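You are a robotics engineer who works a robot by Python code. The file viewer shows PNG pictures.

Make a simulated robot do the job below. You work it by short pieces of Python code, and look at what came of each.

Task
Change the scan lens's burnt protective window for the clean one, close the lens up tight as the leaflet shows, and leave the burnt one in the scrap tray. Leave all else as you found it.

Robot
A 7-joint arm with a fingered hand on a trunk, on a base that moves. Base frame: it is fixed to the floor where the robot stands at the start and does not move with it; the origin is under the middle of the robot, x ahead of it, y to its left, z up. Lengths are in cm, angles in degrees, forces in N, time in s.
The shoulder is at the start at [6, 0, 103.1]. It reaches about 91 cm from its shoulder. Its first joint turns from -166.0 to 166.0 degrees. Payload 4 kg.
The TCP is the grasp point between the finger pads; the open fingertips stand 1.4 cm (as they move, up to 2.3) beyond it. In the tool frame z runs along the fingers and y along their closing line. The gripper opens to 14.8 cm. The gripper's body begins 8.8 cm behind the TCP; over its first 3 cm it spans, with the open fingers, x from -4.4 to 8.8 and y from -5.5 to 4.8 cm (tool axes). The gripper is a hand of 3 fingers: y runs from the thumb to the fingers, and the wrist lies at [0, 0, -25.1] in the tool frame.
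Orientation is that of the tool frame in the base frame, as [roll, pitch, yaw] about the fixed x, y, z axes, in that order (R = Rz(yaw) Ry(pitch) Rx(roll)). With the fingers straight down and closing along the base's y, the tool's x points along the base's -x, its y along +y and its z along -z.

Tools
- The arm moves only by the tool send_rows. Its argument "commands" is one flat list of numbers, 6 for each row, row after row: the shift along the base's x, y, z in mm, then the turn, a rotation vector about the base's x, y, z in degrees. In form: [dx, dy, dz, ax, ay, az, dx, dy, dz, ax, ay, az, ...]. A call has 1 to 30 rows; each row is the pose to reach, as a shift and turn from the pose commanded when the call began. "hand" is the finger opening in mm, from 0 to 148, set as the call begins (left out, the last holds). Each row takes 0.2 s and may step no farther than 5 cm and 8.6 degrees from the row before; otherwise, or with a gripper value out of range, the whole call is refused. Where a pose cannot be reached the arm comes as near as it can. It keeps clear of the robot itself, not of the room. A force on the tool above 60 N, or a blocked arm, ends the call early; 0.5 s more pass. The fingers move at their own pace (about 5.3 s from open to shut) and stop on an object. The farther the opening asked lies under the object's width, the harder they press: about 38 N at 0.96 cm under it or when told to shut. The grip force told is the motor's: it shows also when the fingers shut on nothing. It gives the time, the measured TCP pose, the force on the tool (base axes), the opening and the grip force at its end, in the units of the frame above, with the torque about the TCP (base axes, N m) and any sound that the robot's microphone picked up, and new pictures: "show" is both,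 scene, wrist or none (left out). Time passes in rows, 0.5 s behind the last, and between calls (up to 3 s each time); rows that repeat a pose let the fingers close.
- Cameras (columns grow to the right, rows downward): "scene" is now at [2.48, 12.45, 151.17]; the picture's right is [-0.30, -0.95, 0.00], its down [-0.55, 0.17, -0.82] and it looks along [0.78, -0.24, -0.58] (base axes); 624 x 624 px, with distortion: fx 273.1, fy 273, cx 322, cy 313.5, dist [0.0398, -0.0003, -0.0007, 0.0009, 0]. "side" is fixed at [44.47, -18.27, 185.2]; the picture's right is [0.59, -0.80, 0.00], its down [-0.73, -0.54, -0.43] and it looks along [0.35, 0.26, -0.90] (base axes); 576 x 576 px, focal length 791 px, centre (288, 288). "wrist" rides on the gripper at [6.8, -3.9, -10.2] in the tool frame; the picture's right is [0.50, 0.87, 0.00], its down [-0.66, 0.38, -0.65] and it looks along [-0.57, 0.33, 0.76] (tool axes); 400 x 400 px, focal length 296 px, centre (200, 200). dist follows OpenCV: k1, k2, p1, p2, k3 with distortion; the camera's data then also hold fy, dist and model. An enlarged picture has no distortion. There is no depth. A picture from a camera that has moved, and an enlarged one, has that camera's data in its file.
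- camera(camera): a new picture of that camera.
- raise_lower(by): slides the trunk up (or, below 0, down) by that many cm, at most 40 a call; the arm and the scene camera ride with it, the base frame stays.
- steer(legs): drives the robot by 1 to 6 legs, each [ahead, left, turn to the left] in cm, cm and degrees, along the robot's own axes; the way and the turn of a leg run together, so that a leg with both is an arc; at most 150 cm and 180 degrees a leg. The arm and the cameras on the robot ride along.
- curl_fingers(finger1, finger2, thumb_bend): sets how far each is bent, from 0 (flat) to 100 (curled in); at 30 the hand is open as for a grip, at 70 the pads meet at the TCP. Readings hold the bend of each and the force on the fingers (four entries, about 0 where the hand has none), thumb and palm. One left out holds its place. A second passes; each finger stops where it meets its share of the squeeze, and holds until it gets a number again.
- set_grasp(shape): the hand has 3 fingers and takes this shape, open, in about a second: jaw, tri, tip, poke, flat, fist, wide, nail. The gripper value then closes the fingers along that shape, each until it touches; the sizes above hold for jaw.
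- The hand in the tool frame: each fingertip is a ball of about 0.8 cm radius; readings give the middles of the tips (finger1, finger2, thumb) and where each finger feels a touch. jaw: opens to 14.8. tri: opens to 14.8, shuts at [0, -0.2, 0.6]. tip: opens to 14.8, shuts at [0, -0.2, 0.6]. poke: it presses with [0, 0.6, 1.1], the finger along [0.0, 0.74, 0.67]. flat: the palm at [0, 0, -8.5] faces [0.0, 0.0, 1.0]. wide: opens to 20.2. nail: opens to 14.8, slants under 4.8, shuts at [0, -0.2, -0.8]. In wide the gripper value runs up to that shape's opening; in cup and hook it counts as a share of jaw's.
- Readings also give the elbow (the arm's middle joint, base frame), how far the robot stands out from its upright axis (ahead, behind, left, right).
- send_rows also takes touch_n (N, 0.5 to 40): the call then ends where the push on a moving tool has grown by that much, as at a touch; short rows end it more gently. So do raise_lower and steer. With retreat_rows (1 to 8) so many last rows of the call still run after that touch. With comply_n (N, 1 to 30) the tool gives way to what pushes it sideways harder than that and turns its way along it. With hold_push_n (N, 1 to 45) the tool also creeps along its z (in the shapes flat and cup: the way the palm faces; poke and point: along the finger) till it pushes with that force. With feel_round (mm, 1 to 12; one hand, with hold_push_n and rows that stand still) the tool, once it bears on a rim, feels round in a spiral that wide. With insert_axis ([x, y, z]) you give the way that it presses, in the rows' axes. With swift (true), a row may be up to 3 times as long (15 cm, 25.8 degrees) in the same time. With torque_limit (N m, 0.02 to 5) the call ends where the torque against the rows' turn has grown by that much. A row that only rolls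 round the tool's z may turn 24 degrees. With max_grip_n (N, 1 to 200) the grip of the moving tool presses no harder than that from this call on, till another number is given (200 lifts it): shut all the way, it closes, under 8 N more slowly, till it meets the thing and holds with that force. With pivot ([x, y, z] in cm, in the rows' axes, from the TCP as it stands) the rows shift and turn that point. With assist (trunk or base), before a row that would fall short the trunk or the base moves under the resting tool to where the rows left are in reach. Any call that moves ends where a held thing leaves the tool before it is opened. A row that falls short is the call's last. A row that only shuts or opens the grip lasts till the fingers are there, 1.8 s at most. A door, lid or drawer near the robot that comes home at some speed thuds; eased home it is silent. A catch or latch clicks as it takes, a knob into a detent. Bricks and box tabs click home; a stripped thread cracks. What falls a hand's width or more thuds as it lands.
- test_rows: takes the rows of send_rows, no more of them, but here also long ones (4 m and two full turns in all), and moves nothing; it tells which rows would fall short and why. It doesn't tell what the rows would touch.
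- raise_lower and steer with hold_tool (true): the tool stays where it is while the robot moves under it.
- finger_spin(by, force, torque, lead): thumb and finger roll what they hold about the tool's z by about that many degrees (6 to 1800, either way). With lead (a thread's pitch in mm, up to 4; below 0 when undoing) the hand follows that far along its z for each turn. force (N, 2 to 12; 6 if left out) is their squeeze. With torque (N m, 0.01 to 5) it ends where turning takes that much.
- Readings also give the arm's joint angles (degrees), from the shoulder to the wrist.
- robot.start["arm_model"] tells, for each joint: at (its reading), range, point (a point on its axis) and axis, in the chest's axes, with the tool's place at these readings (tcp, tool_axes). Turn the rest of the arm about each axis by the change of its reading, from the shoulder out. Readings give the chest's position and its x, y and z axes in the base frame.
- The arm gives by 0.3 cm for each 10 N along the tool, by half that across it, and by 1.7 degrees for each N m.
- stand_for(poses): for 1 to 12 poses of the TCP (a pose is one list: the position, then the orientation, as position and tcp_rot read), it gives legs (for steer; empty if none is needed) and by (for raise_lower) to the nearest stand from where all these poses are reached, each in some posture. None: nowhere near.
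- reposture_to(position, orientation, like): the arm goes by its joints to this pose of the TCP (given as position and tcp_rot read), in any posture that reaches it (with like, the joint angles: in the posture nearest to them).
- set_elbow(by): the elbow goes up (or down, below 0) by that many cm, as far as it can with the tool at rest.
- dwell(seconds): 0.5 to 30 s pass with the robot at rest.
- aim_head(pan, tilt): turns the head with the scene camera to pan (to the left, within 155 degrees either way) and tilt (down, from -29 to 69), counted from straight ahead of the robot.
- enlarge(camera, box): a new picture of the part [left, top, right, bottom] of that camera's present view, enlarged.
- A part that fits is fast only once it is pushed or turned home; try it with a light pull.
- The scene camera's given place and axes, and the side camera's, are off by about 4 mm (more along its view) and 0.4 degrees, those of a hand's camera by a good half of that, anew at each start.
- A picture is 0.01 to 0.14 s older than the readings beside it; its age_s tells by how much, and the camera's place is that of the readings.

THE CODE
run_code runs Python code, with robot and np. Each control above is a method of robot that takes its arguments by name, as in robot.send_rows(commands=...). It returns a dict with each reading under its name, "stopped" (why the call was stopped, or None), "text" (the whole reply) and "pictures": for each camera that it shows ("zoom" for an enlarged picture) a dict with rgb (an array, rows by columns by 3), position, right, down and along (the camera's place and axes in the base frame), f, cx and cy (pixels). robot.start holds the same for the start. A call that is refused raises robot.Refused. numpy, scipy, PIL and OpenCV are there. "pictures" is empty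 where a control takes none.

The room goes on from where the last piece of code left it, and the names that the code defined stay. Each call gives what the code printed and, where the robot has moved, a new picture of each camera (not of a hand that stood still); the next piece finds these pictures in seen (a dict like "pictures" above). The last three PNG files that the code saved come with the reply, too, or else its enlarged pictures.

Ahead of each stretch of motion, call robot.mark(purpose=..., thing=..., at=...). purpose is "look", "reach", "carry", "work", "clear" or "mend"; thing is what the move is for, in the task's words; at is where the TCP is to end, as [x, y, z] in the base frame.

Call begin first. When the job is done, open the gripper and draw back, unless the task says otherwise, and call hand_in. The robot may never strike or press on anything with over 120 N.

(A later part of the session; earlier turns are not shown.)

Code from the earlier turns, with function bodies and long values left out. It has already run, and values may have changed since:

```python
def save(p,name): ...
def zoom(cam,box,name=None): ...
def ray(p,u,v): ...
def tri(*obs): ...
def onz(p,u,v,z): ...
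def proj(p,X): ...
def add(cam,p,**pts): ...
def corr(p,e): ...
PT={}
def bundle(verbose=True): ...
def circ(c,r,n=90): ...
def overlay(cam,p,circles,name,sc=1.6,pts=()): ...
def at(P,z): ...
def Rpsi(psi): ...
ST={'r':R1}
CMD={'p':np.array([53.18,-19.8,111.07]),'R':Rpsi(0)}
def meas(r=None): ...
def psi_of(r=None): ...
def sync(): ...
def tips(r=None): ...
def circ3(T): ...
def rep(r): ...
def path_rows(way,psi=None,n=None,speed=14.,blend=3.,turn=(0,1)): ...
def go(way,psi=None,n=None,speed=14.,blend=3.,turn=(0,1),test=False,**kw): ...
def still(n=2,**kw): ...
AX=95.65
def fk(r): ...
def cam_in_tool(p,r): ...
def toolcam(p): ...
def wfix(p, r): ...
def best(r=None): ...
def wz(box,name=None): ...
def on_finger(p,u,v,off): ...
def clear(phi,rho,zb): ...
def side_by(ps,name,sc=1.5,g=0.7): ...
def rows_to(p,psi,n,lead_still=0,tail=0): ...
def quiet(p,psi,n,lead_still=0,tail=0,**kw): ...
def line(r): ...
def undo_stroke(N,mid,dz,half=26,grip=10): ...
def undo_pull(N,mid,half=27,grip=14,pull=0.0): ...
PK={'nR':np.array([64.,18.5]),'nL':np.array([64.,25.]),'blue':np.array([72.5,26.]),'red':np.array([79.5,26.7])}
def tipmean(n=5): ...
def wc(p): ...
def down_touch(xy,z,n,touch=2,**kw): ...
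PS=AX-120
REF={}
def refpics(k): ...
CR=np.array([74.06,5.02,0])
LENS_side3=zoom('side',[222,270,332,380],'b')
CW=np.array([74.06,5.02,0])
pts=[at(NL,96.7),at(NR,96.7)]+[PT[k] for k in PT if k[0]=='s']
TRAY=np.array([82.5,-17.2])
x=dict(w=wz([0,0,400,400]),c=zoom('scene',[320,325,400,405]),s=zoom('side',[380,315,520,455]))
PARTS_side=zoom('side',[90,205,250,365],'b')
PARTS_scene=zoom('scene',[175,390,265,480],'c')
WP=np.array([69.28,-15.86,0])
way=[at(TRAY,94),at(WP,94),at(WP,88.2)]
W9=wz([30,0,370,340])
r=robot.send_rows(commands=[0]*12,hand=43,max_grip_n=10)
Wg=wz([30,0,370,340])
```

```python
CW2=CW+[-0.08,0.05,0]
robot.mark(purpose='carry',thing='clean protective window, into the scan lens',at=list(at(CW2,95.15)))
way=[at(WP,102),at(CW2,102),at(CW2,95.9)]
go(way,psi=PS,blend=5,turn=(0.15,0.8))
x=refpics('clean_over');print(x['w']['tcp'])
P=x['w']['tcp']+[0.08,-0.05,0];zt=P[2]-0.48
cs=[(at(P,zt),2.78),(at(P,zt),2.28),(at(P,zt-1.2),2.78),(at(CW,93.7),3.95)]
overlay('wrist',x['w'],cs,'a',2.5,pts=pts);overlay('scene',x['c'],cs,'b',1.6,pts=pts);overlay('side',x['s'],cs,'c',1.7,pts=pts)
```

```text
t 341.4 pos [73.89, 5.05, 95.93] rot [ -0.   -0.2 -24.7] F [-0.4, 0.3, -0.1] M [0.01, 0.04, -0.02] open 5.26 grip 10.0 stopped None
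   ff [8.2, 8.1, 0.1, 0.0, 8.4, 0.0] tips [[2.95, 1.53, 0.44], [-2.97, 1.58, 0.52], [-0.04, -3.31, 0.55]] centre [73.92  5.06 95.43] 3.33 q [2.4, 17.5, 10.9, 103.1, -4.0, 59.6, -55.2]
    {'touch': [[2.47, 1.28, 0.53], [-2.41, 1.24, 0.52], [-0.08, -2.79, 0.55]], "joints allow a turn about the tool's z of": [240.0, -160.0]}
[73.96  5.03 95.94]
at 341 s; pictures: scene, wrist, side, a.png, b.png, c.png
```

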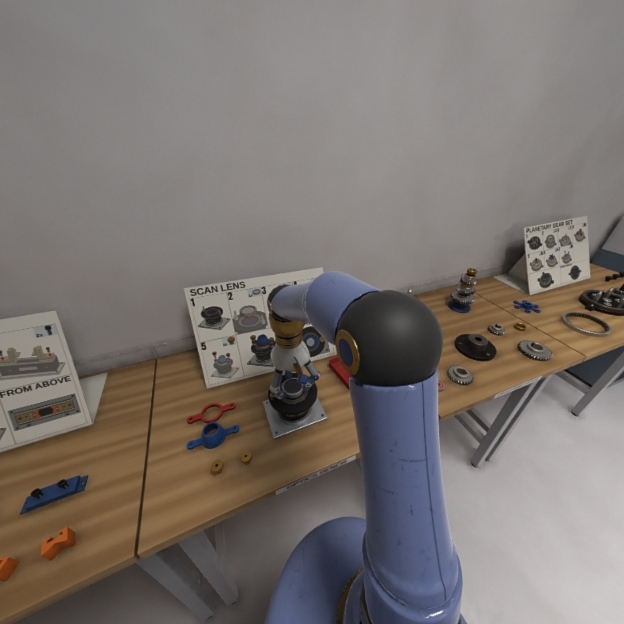

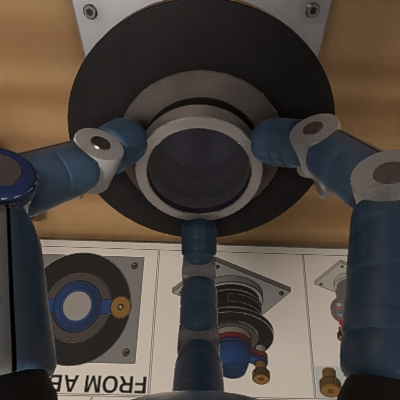

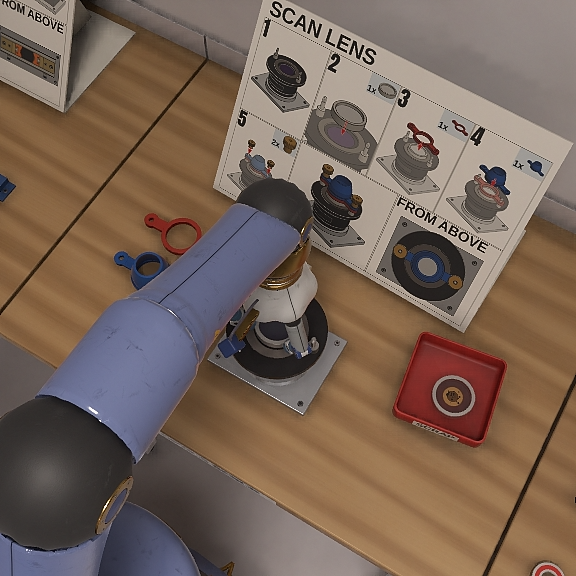

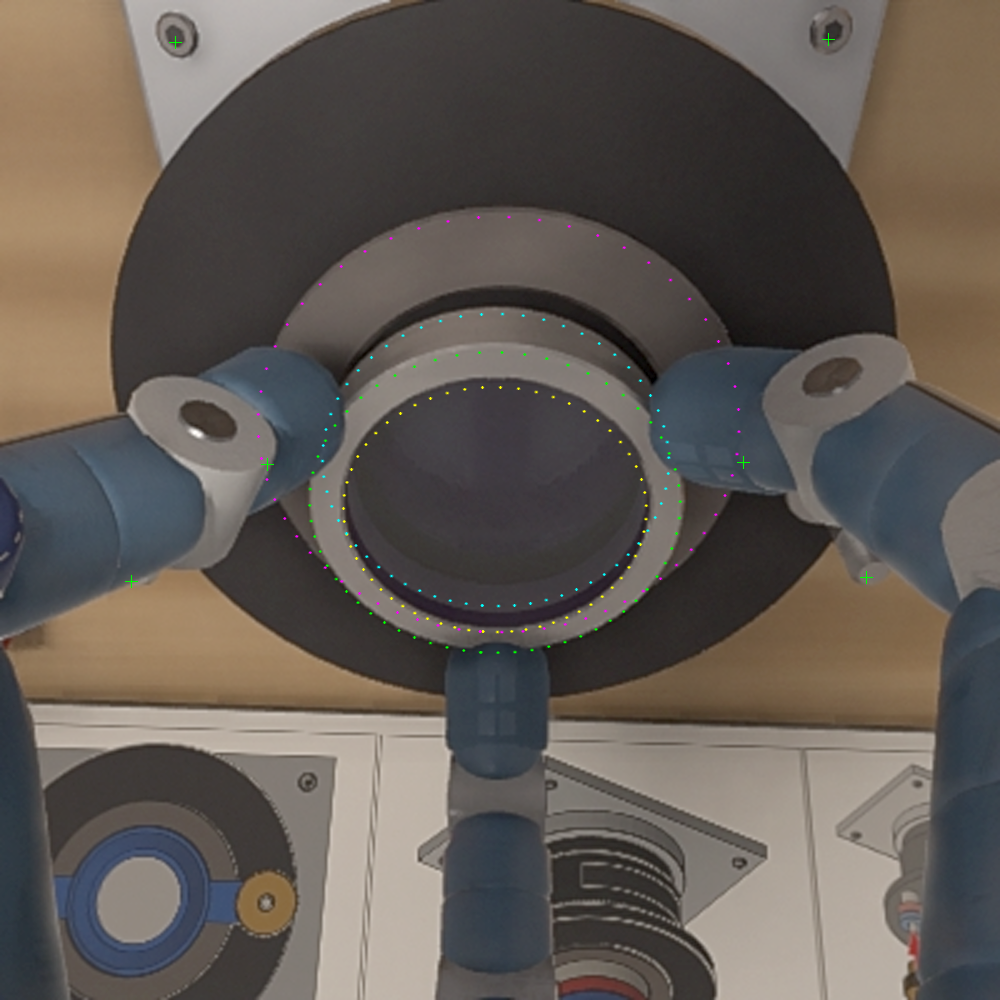

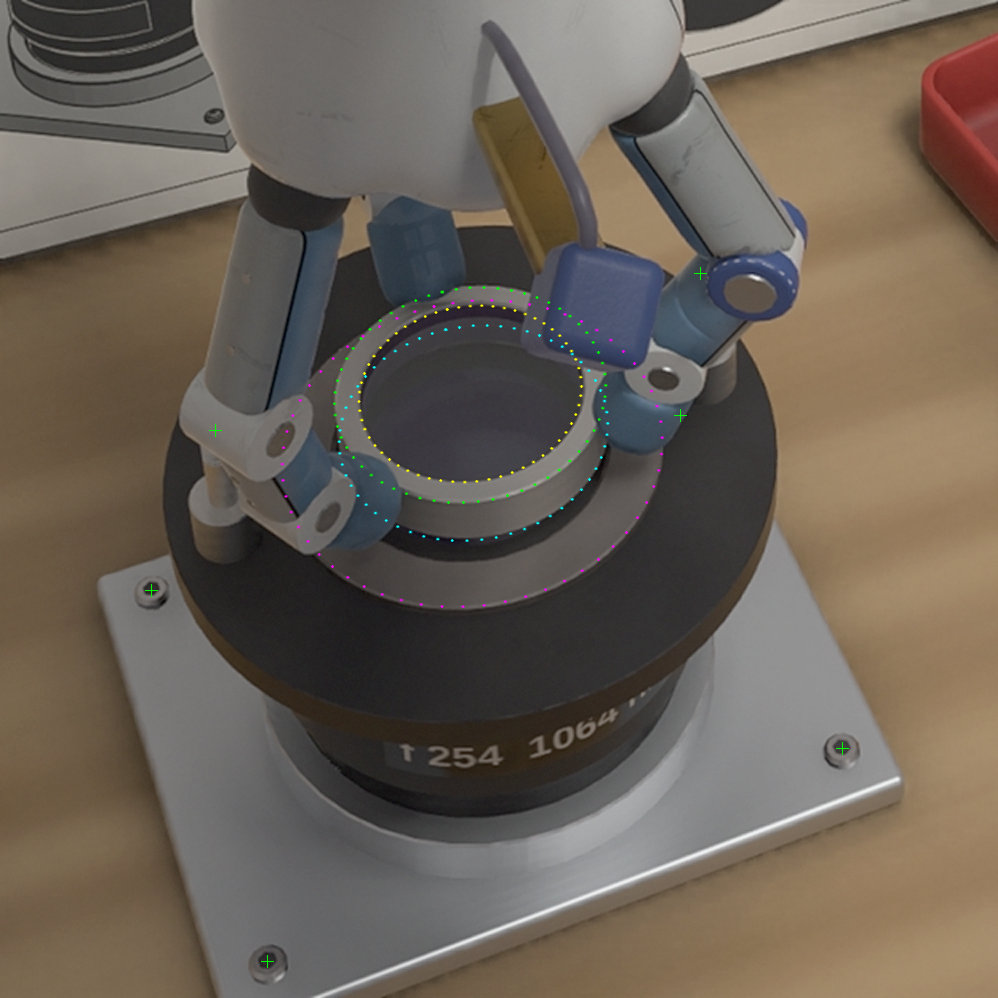

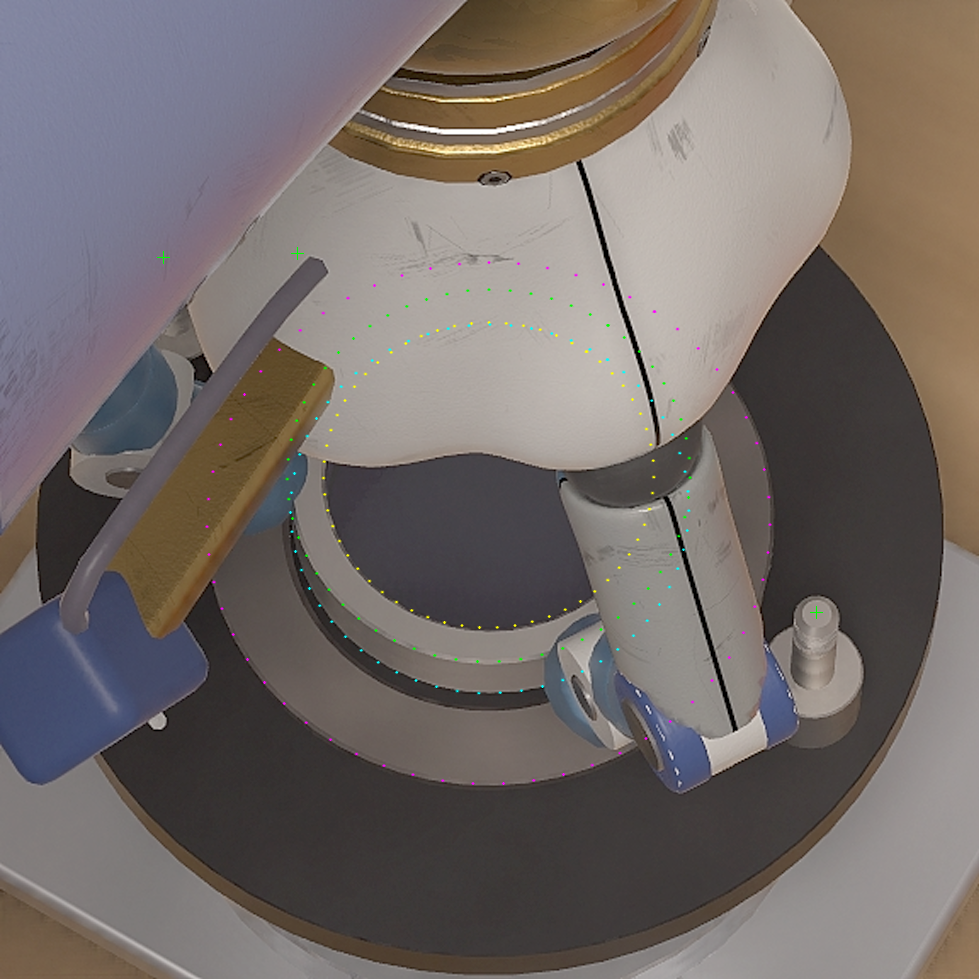

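```python
CW2=CW2+[0.0,0.04,0]
down_touch(CW2,94.95,6,touch=3)
x=refpics('clean_in');print(x['w']['tcp'])
side_by([REF['win']['w'],x['w']],'a',2);side_by([REF['win']['c'],x['c']],'b',2);side_by([REF['win']['s'],x['s']],'c',2)
```

```text
t 343.3 pos [74.07, 5.15, 95.0] rot [ -0.2  -0.3 -24.9] F [0.4, 0.1, -0.5] M [0.05, 0.0, -0.03] open 5.26 grip 10.0 stopped stopped in row 6: the force on the tool changed by as much as was asked; the commanded pose now lies on the row's line, as far along as the tool got
   ff [9.9, 8.3, 0.0, 0.0, 8.6, 0.1] tips [[2.76, 1.59, 0.52], [-2.89, 1.75, 0.47], [-0.04, -3.31, 0.55]] centre [74.17  5.08 94.49] 3.29 q [2.2, 18.1, 10.9, 103.8, -4.1, 58.2, -54.9]
    {'touch': [[2.37, 1.27, 0.57], [-2.48, 1.35, 0.63], [0.03, -2.81, 0.53]], "joints allow a turn about the tool's z of": [240.0, -160.0], 'stopped in row 6': "the force on the tool changed by as much as was asked; the commanded pose now lies on the row's line, as far along as the tool got"}
   cmd [73.98  5.11 95.13]
[74.05  5.16 95.08]
at 343 s; pictures: scene, wrist, side, a.png, b.png, c.png
```

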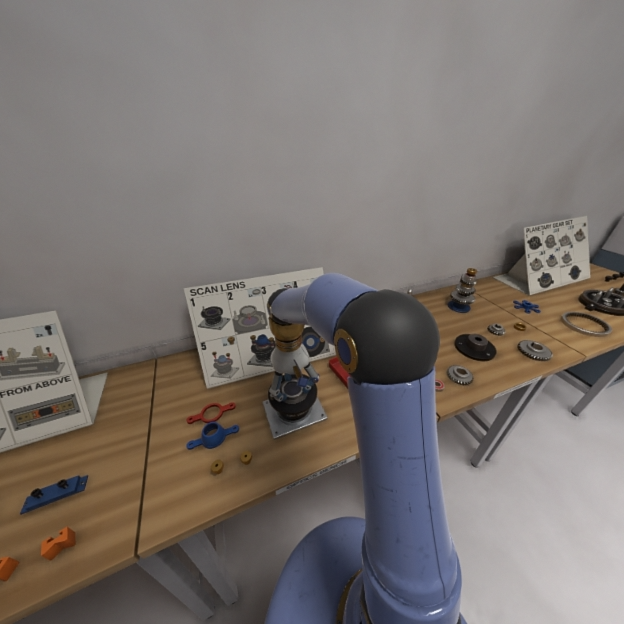

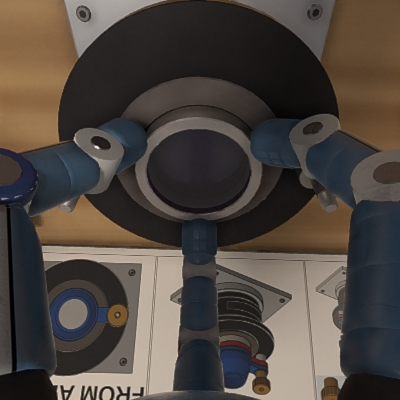

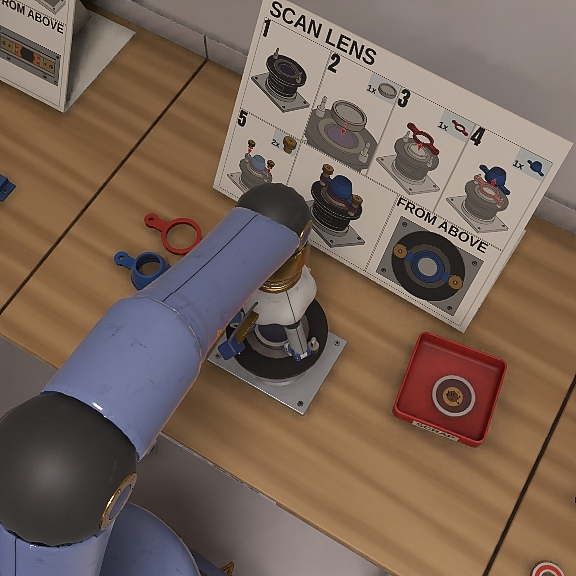

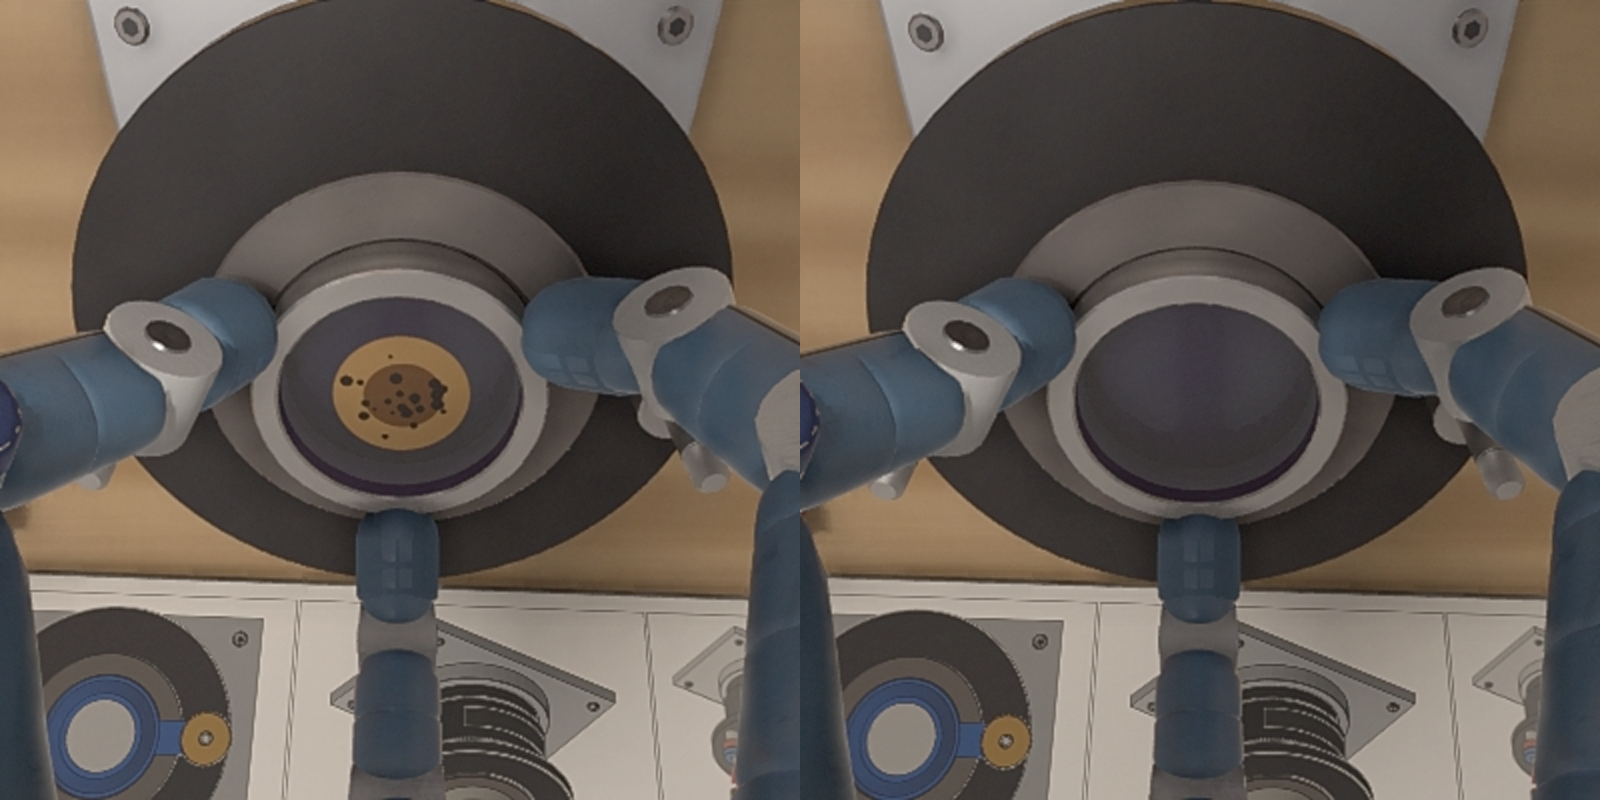

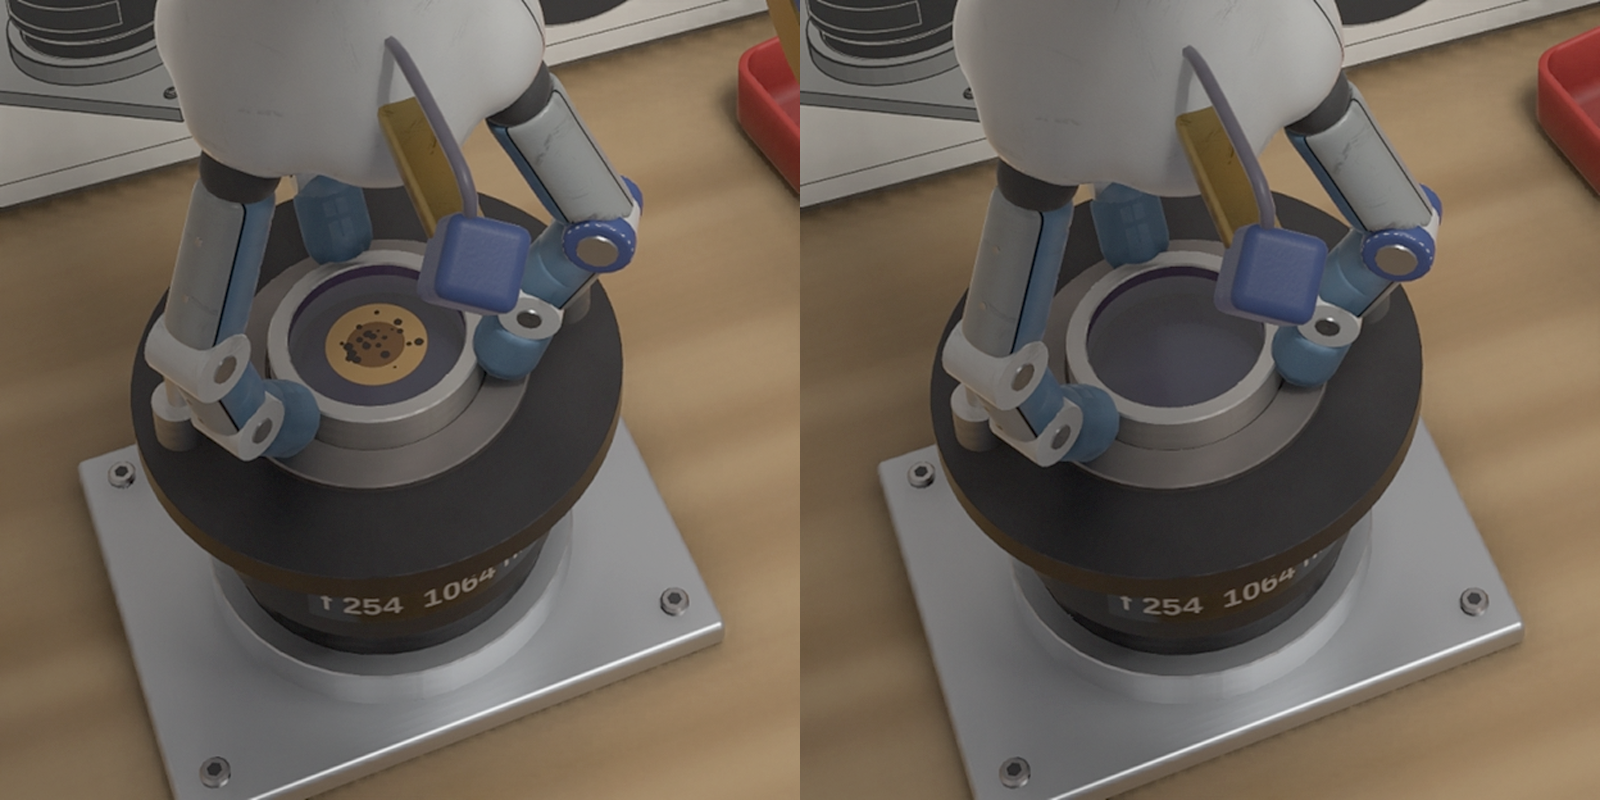

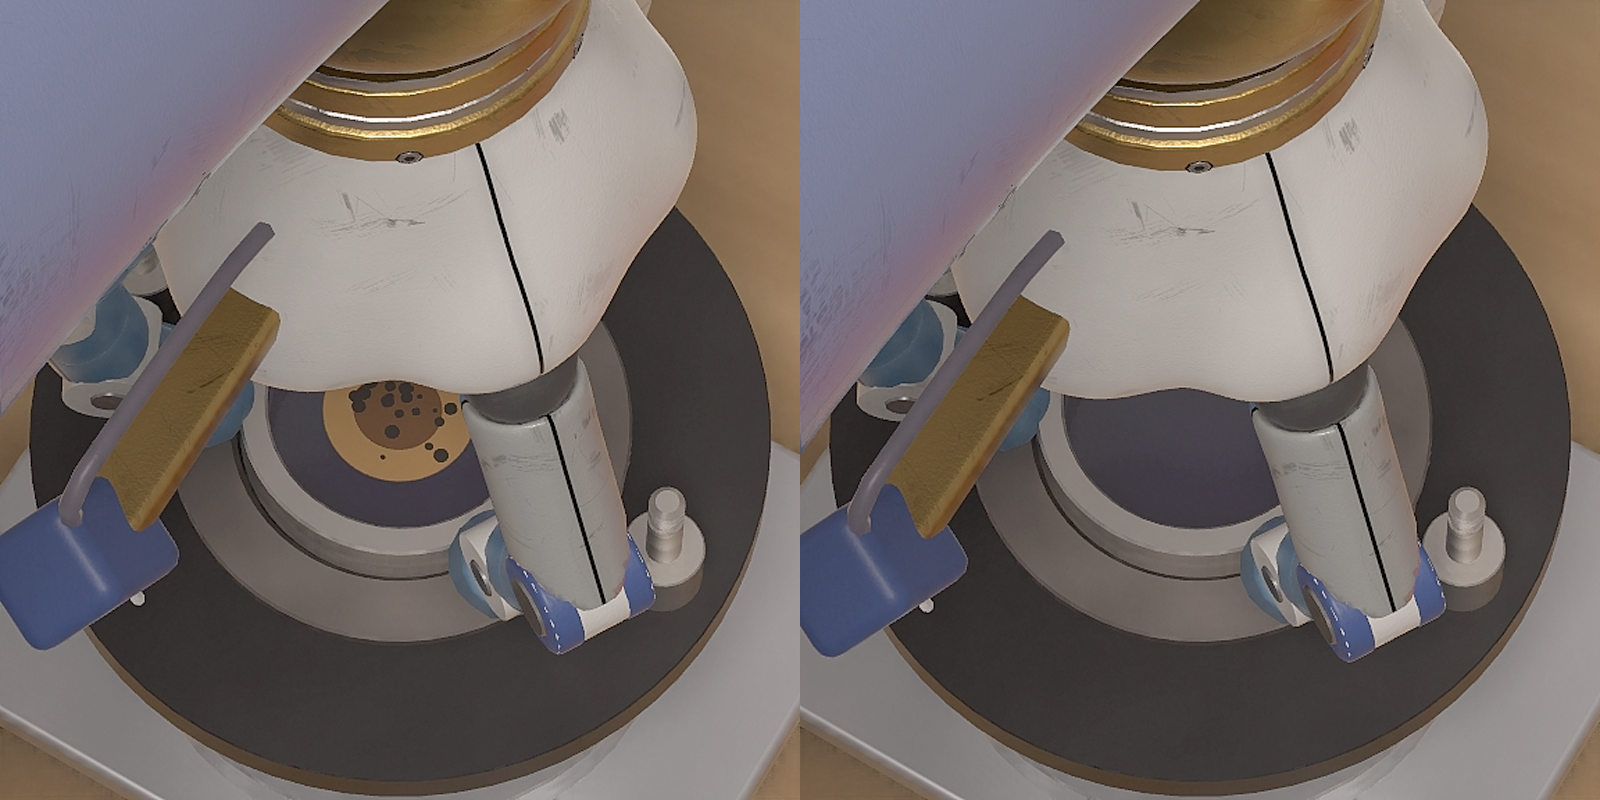

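```python
ps,pc=corr(PARTS_side,'side'),corr(PARTS_scene,'scene')
def two(s,c,z):
    a,b=onz(ps,*s,z),onz(pc,*c,z);print('  ',a,b,tri((ps,*s),(pc,*c)));return (a+b)/2
rl,rr_=two((221,52),(109,201),85.74),two((441,168),(388,110),85.74)
bl,br=two((113,190),(113,375),85.62),two((332,312),(413,270),85.62)
nl,nr=two((86,412.5),(291,519),87.44),two((217,505),(490,457.5),87.44)
ang=lambda a,b: np.degrees(np.arctan2(a[1]-b[1],a[0]-b[0]))
RP,RA=(rl+rr_)/2,ang(rl,rr_);BP,BA=(bl+br)/2,ang(bl,br);print(RP,RA,BP,BA,nl,nr)
robot.mark(purpose='clear',thing='clean protective window',at=list(at(CW2,100)))
r=robot.send_rows(commands=[0]*6,hand=66);ST['r']=r;print(line(r))
assert np.linalg.norm(RP[:2]-PK['red'])<0.6 and abs(RA-AX)<4
robot.mark(purpose='reach',thing='red clamp ring',at=list(at(RP,86.45)))
way=[at(CW2,101.5),at(RP,101.5),at(RP,87.3)]
go(way,psi=RA-120,blend=5)
W10=wz([30,0,370,340])
overlay('wrist',W10,[(at(RP,85.74),2.87),(at(RP,85.74),2.22),(rl,0.41),(rr_,0.41)],'a',2.5);print(W10['tcp'])
s=zoom('side',[222,270,332,380]);side_by([LENS_side3,s],'b',1.5)
```

```text
[79.5  31.86 85.74] [79.56 31.94 85.74] (array([79.51, 31.89, 85.76]), [0.04, 0.04])
   [80.63 21.43 85.74] [80.65 21.53 85.74] (array([80.69, 21.5 , 85.65]), [0.04, 0.04])
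   [72.25 31.26 85.62] [72.19 31.35 85.62] (array([72.32, 31.39, 85.4 ]), [0.02, 0.02])
   [73.27 20.93 85.62] [73.23 20.95 85.62] (array([73.3 , 20.97, 85.52]), [0.0, 0.0])
   [64.13 24.96 87.44] [64.05 24.96 87.44] (array([64.14, 25.  , 87.31]), [0.02, 0.02])
   [64.21 18.62 87.44] [64.19 18.61 87.44] (array([64.21, 18.62, 87.41]), [0.01, 0.01])
[80.09 26.69 85.74] 96.07719778589248 [72.73 26.12 85.62] 95.68508903551954 [64.09 24.96 87.44] [64.2  18.62 87.44]
t 344.8 p [74.06, 5.18, 94.98] psi -24.6 F [0.0, 0.3, 0.2] Mz -0.01 op 6.74 g 0.1 ff 0.0,0.0,0.0  {'mean force': [0.33, -0.39, 1.02]}
t 348.7 pos [79.97, 26.54, 87.28] rot [ -0.2  -0.3 -24.2] F [0.0, 0.4, 0.8] M [0.02, -0.02, -0.02] open 6.69 grip 0.0 stopped None
   ff [0.1, 0.0, 0.0, 0.0, 0.0, 0.1] tips [[3.6, 2.1, 0.58], [-3.61, 2.04, 0.63], [0.01, -4.0, 0.57]] centre [80.01 26.64 86.69] 4.11 q [-20.1, 44.0, 13.9, 76.2, -11.3, 61.0, -30.0]
    {"joints allow a turn about the tool's z of": [240.0, -160.0]}
[79.98 26.58 87.3 ]
at 349 s; pictures: scene, wrist, side, a.png, b.png
```

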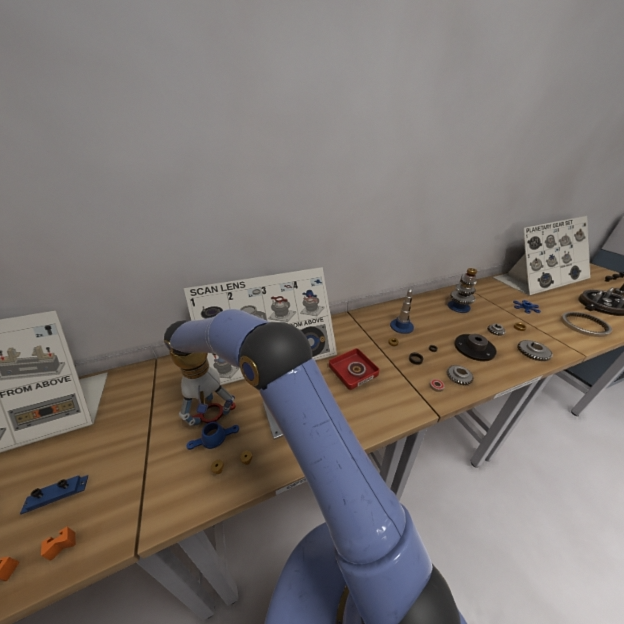

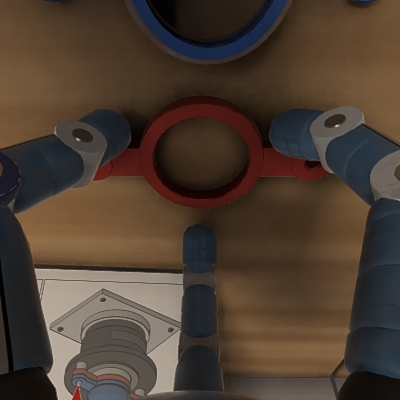

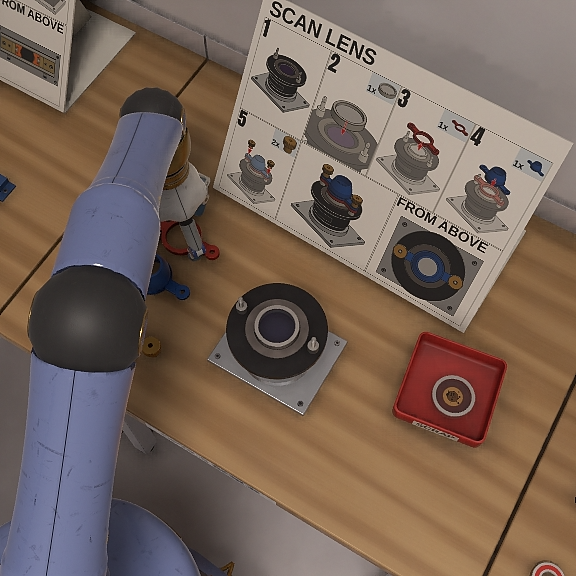

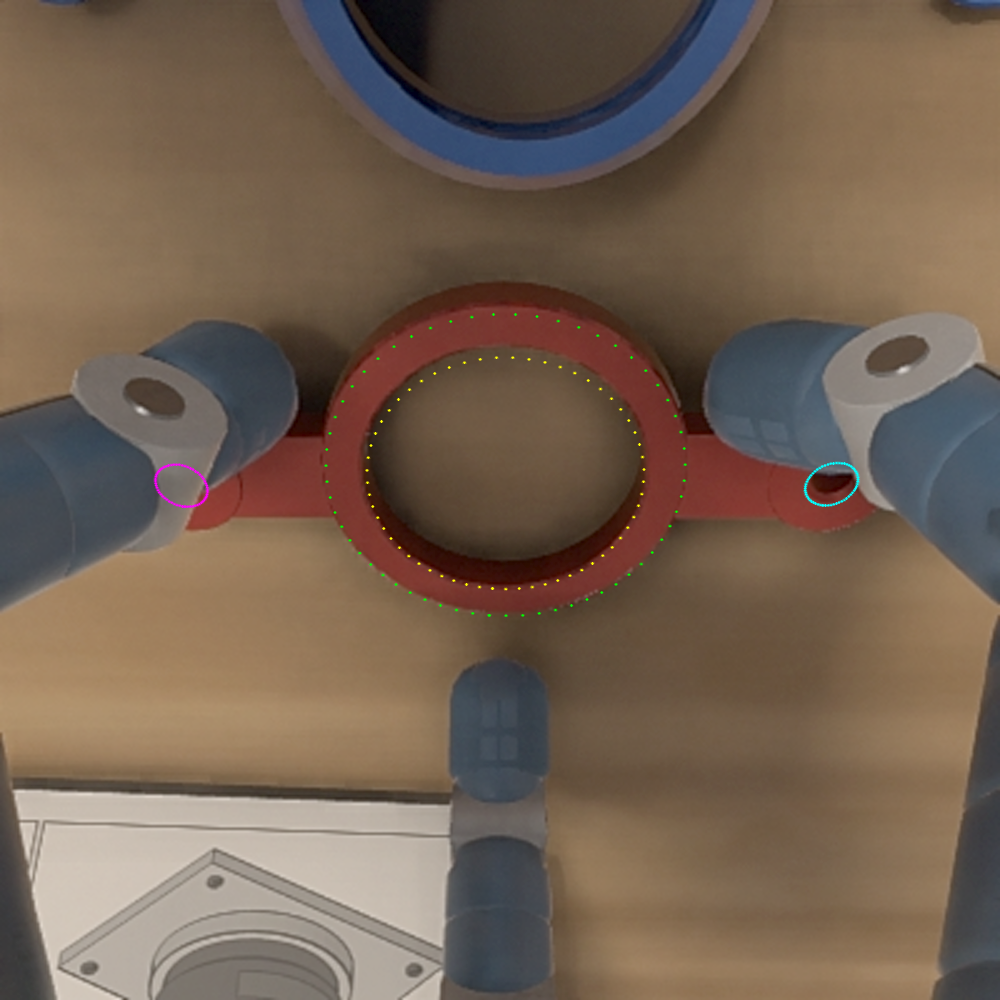

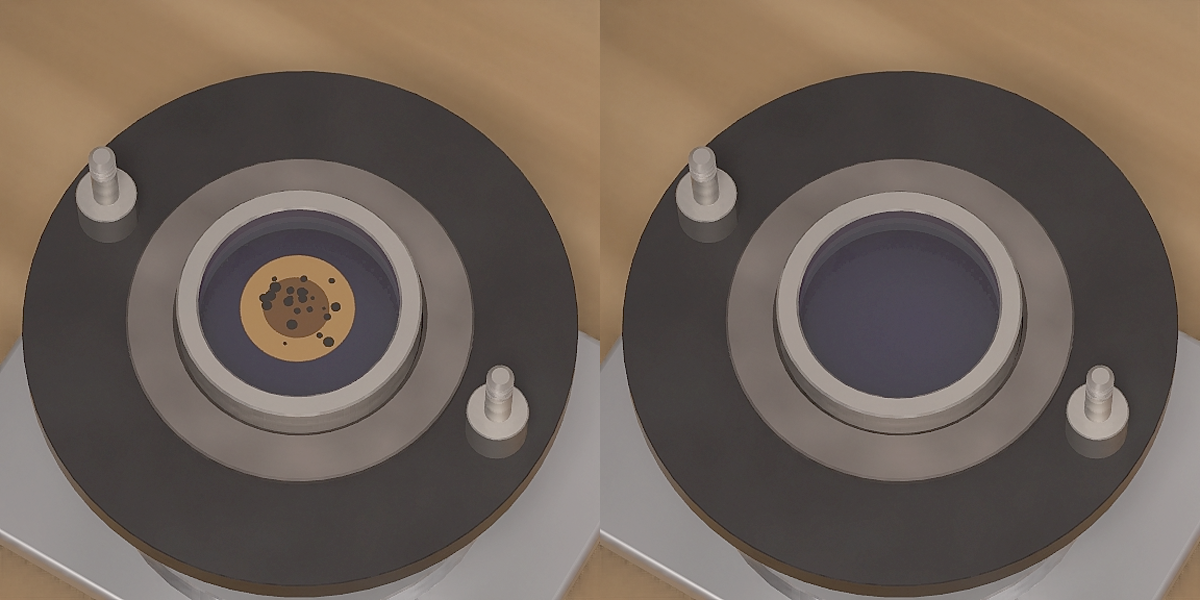

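```python
RP2=np.array([80.02,26.72,0])
down_touch(RP2,86.25,6,touch=2.5)
r=robot.send_rows(commands=[0]*12,hand=44,max_grip_n=10);rep(r)
Wr=wz([30,0,370,340]);side_by([REF['red_up']['w'],Wr],'a',2)
```

```text
t 350.3 pos [80.11, 26.73, 86.47] rot [ -0.1  -0.2 -24.2] F [-0.1, 0.7, 2.4] M [0.06, 0.03, -0.01] open 6.69 grip 0.1 stopped stopped in row 6: the force on the tool changed by as much as was asked; the commanded pose now lies on the row's line, as far along as the tool got
   ff [2.0, 0.0, 0.1, 0.1, 0.0, 0.0] tips [[3.6, 2.1, 0.58], [-3.61, 2.04, 0.63], [0.01, -4.0, 0.57]] centre [80.14 26.83 85.88] 4.11 q [-20.2, 44.8, 13.9, 76.3, -11.5, 60.2, -29.9]
    {'touch': [[3.55, 1.98, 1.45], None, None], "joints allow a turn about the tool's z of": [240.0, -160.0], 'stopped in row 6': "the force on the tool changed by as much as was asked; the commanded pose now lies on the row's line, as far along as the tool got"}
   cmd [80.02 26.72 86.66]
t 351.3 pos [80.1, 26.75, 86.49] rot [ -0.2  -0.3 -24.2] F [-0.1, 1.5, 1.7] M [-0.04, 0.0, 0.03] open 5.5 grip 10.3 stopped None
   ff [8.5, 7.2, 0.1, 0.1, 6.8, 0.0] tips [[2.97, 1.82, 0.5], [-3.06, 1.59, 0.51], [0.02, -3.41, 0.49]] centre [80.1  26.79 85.99] 3.45 q [-20.3, 44.8, 13.8, 76.2, -11.5, 60.2, -29.8]
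    {'mean force': [0.05, 0.44, 1.78], 'touch': [[2.48, 1.45, 0.72], [-2.49, 1.38, 0.66], [0.01, -2.9, 0.75]], "joints allow a turn about the tool's z of": [240.0, -160.0]}
at 351 s; pictures: scene, wrist, side, a.png
```

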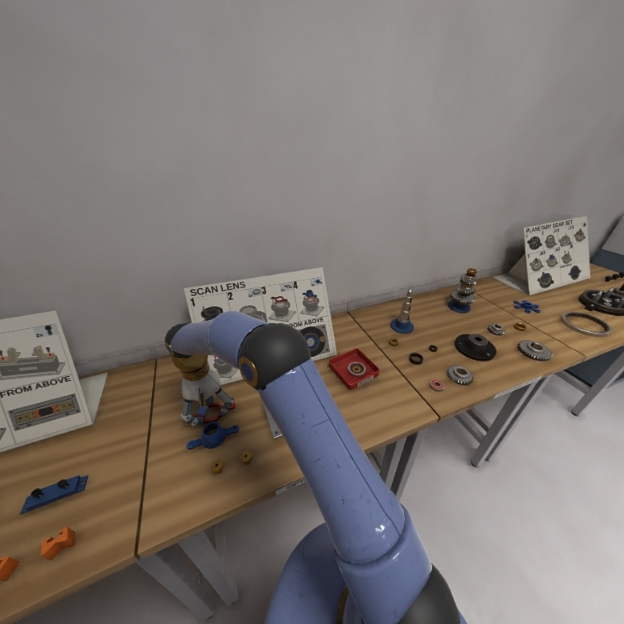

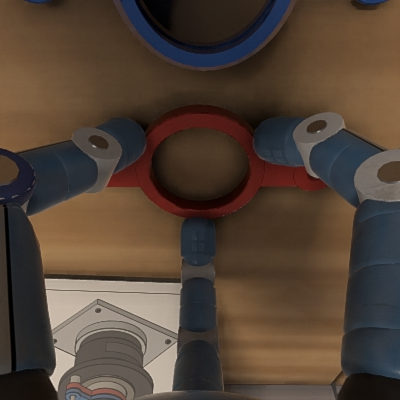

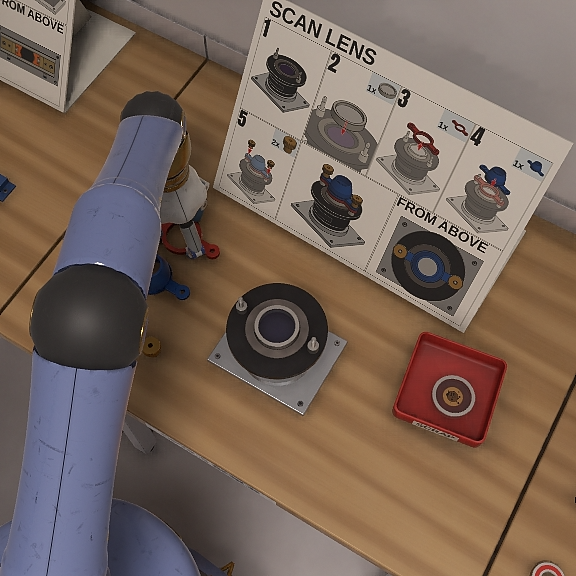

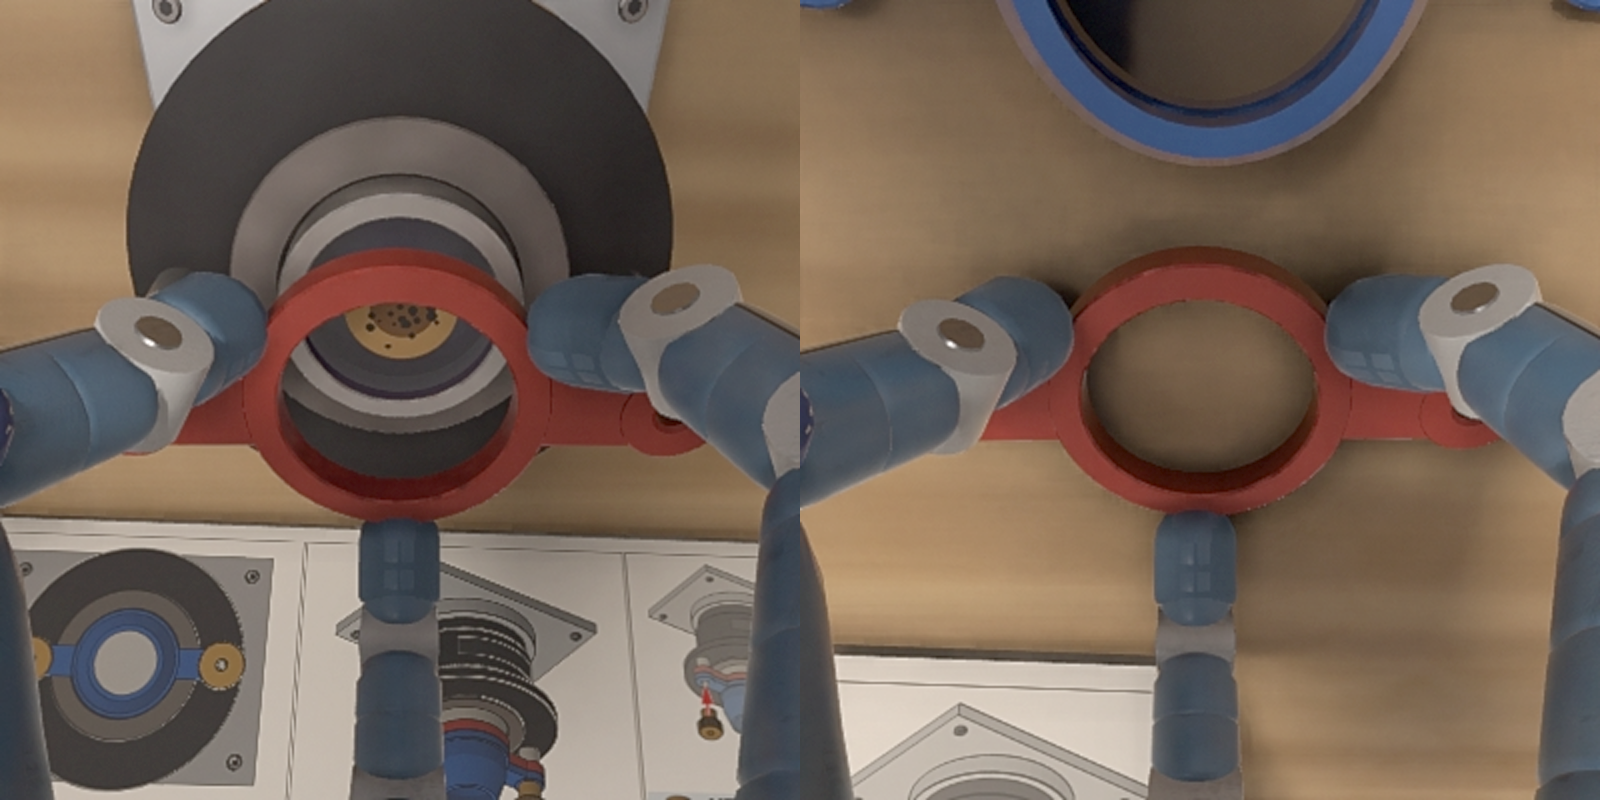

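```python
CMD['p'][2]=86.48
robot.mark(purpose='carry',thing='red clamp ring, onto the studs',at=list(at(CR,96.05)))
r=go([at(RP2,88.0)],n=4)
Wr2=wz([30,0,370,340]);side_by([Wr,Wr2],'a',2)
```

```text
t 352.6 pos [80.14, 26.73, 88.2] rot [ -0.2  -0.3 -24.2] F [-0.3, 0.3, -0.8] M [0.0, -0.02, 0.04] open 4.78 grip 9.7 stopped None
   ff [7.4, 5.6, 0.0, 0.1, 6.9, 0.0] tips [[2.55, 1.35, 0.49], [-2.52, 1.42, 0.49], [0.01, -3.0, 0.52]] centre [80.12 26.66 87.7 ] 2.93 q [-20.2, 43.6, 14.1, 75.3, -11.2, 62.3, -30.1]
    {'touch': [[2.42, 1.23, 1.4], [-2.53, 1.16, 1.34], [-0.19, -3.14, 1.31]], "joints allow a turn about the tool's z of": [240.0, -160.0]}
at 353 s; pictures: scene, wrist, side, a.png
```

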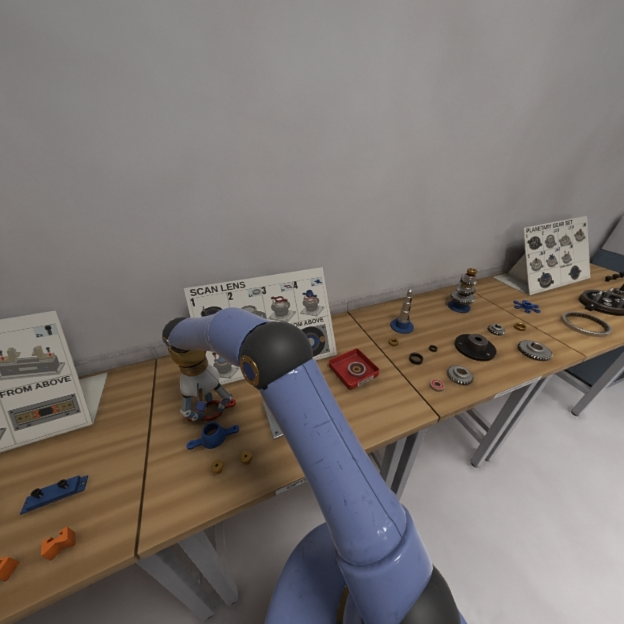

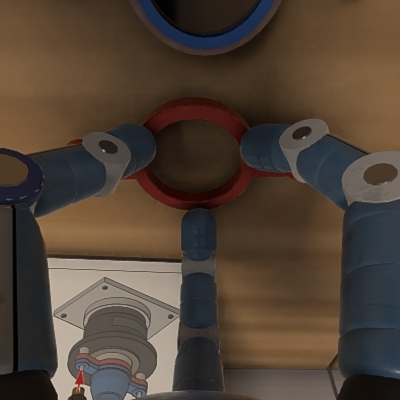

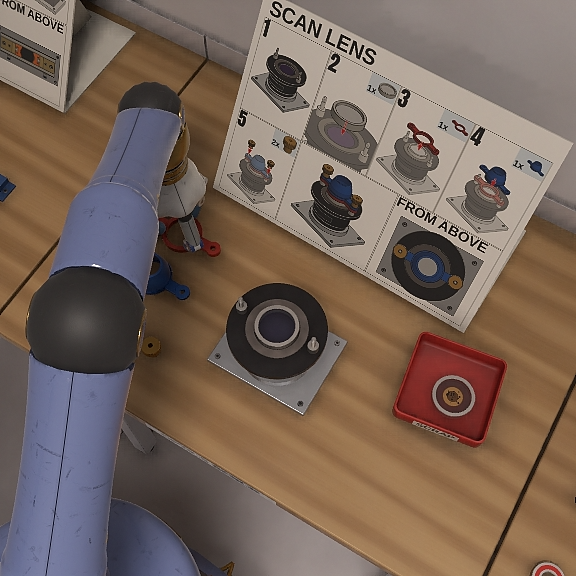

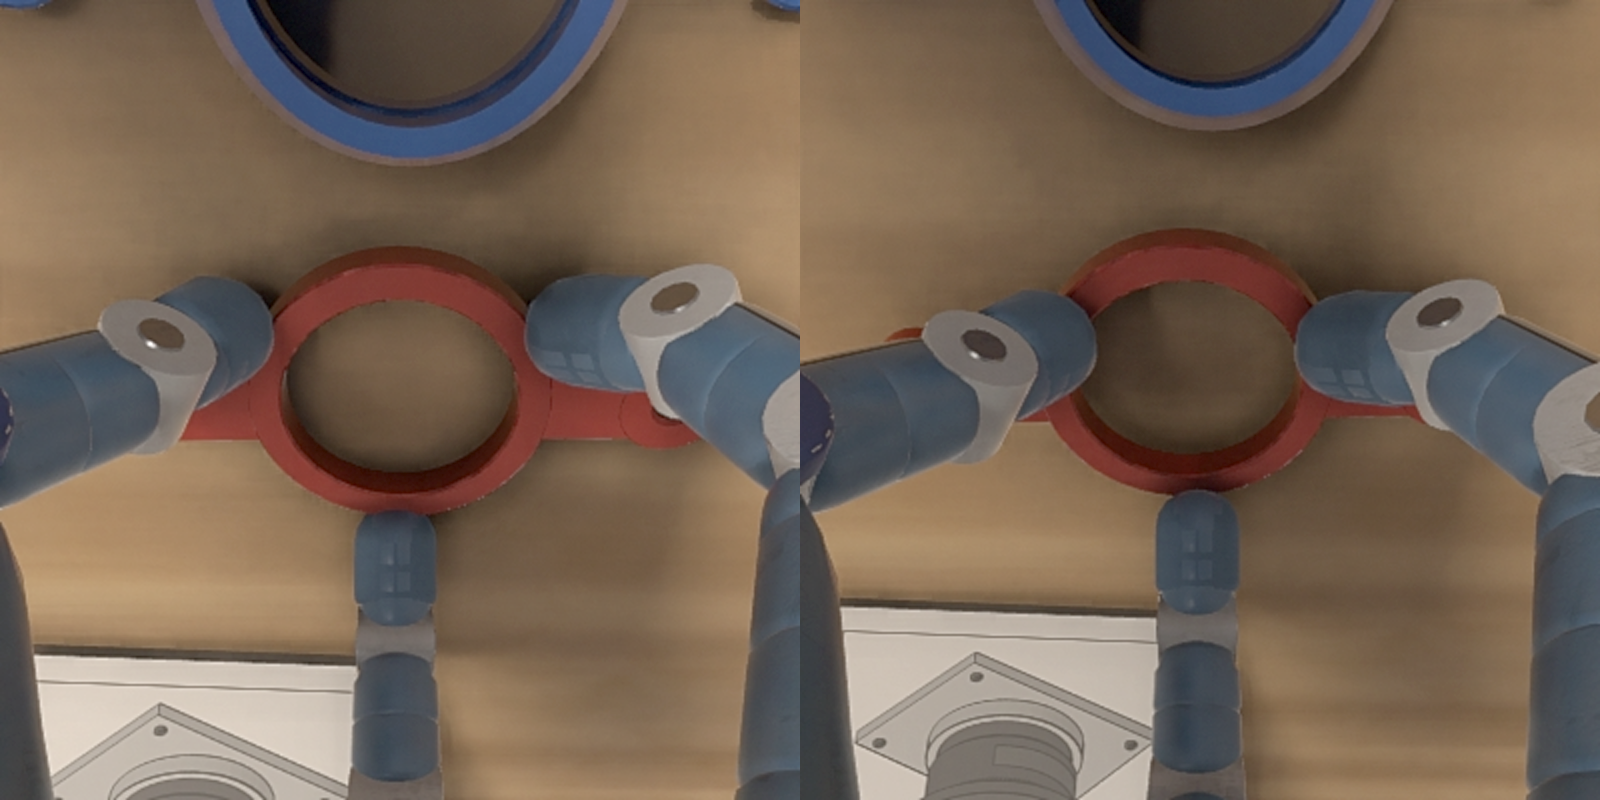

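```python
robot.mark(purpose='mend',thing='red clamp ring (grip anew)',at=list(at(RP2,86.25)))
CMD['p'][2]=88.1
r=go([at(RP2,86.85)],n=5,touch_n=2.5)
CMD['p']=at(RP2,CMD['p'][2])
r=robot.send_rows(commands=[0]*6,hand=63);rep(r)
Wr3=wz([30,0,370,340])
overlay('wrist',Wr3,[(at(RP,85.74),2.87),(at(RP,85.74),2.22),(rl,0.41),(rr_,0.41)],'a',2.5);print(Wr3['tcp'],CMD['p'],tipmean())
c=zoom('scene',[175,380,255,460]);overlay('scene',c,[(at(RP,85.74),2.87),(at(RP,85.74),2.22),(rl,0.41),(rr_,0.41),(rl,1),(rr_,1)],'b',1.6)
```

```text
t 354.3 pos [80.13, 26.78, 86.99] rot [ -0.   -0.2 -24.2] F [0.0, 0.1, 1.6] M [0.05, 0.01, 0.04] open 4.79 grip 9.7 stopped stopped in row 5: the force on the tool changed by as much as was asked; the commanded pose now lies on the row's line, as far along as the tool got
   ff [8.1, 5.7, 0.0, 0.0, 5.8, 0.0] tips [[2.55, 1.35, 0.49], [-2.52, 1.42, 0.49], [0.01, -3.0, 0.52]] centre [80.11 26.71 86.49] 2.93 q [-20.2, 44.5, 14.0, 75.7, -11.3, 61.1, -30.0]
    {'touch': [[2.42, 1.32, 1.33], [-2.5, 1.22, 1.28], [-0.07, -3.24, 1.28]], "joints allow a turn about the tool's z of": [240.0, -160.0], 'stopped in row 5': "the force on the tool changed by as much as was asked; the commanded pose now lies on the row's line, as far along as the tool got"}
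t 355.3 pos [80.13, 26.8, 86.95] rot [ -0.2  -0.3 -24.2] F [-0.8, -0.8, -0.3] M [0.0, -0.01, 0.01] open 6.45 grip 0.2 stopped None
   ff [0.0, 0.1, 0.1, 0.0, 0.0, 0.1] tips [[3.52, 2.0, 0.61], [-3.43, 2.03, 0.56], [0.0, -3.99, 0.56]] centre [80.11 26.83 86.37] 4.01 q [-20.3, 44.5, 13.9, 75.7, -11.4, 61.0, -29.9]
    {'mean force': [-0.18, -0.16, 0.51], "joints allow a turn about the tool's z of": [240.0, -160.0]}
[80.13 26.85 87.05] [80.02 26.72 86.99] [80.03 26.73 86.49]
at 355 s; pictures: scene, wrist, side, a.png, b.png
```

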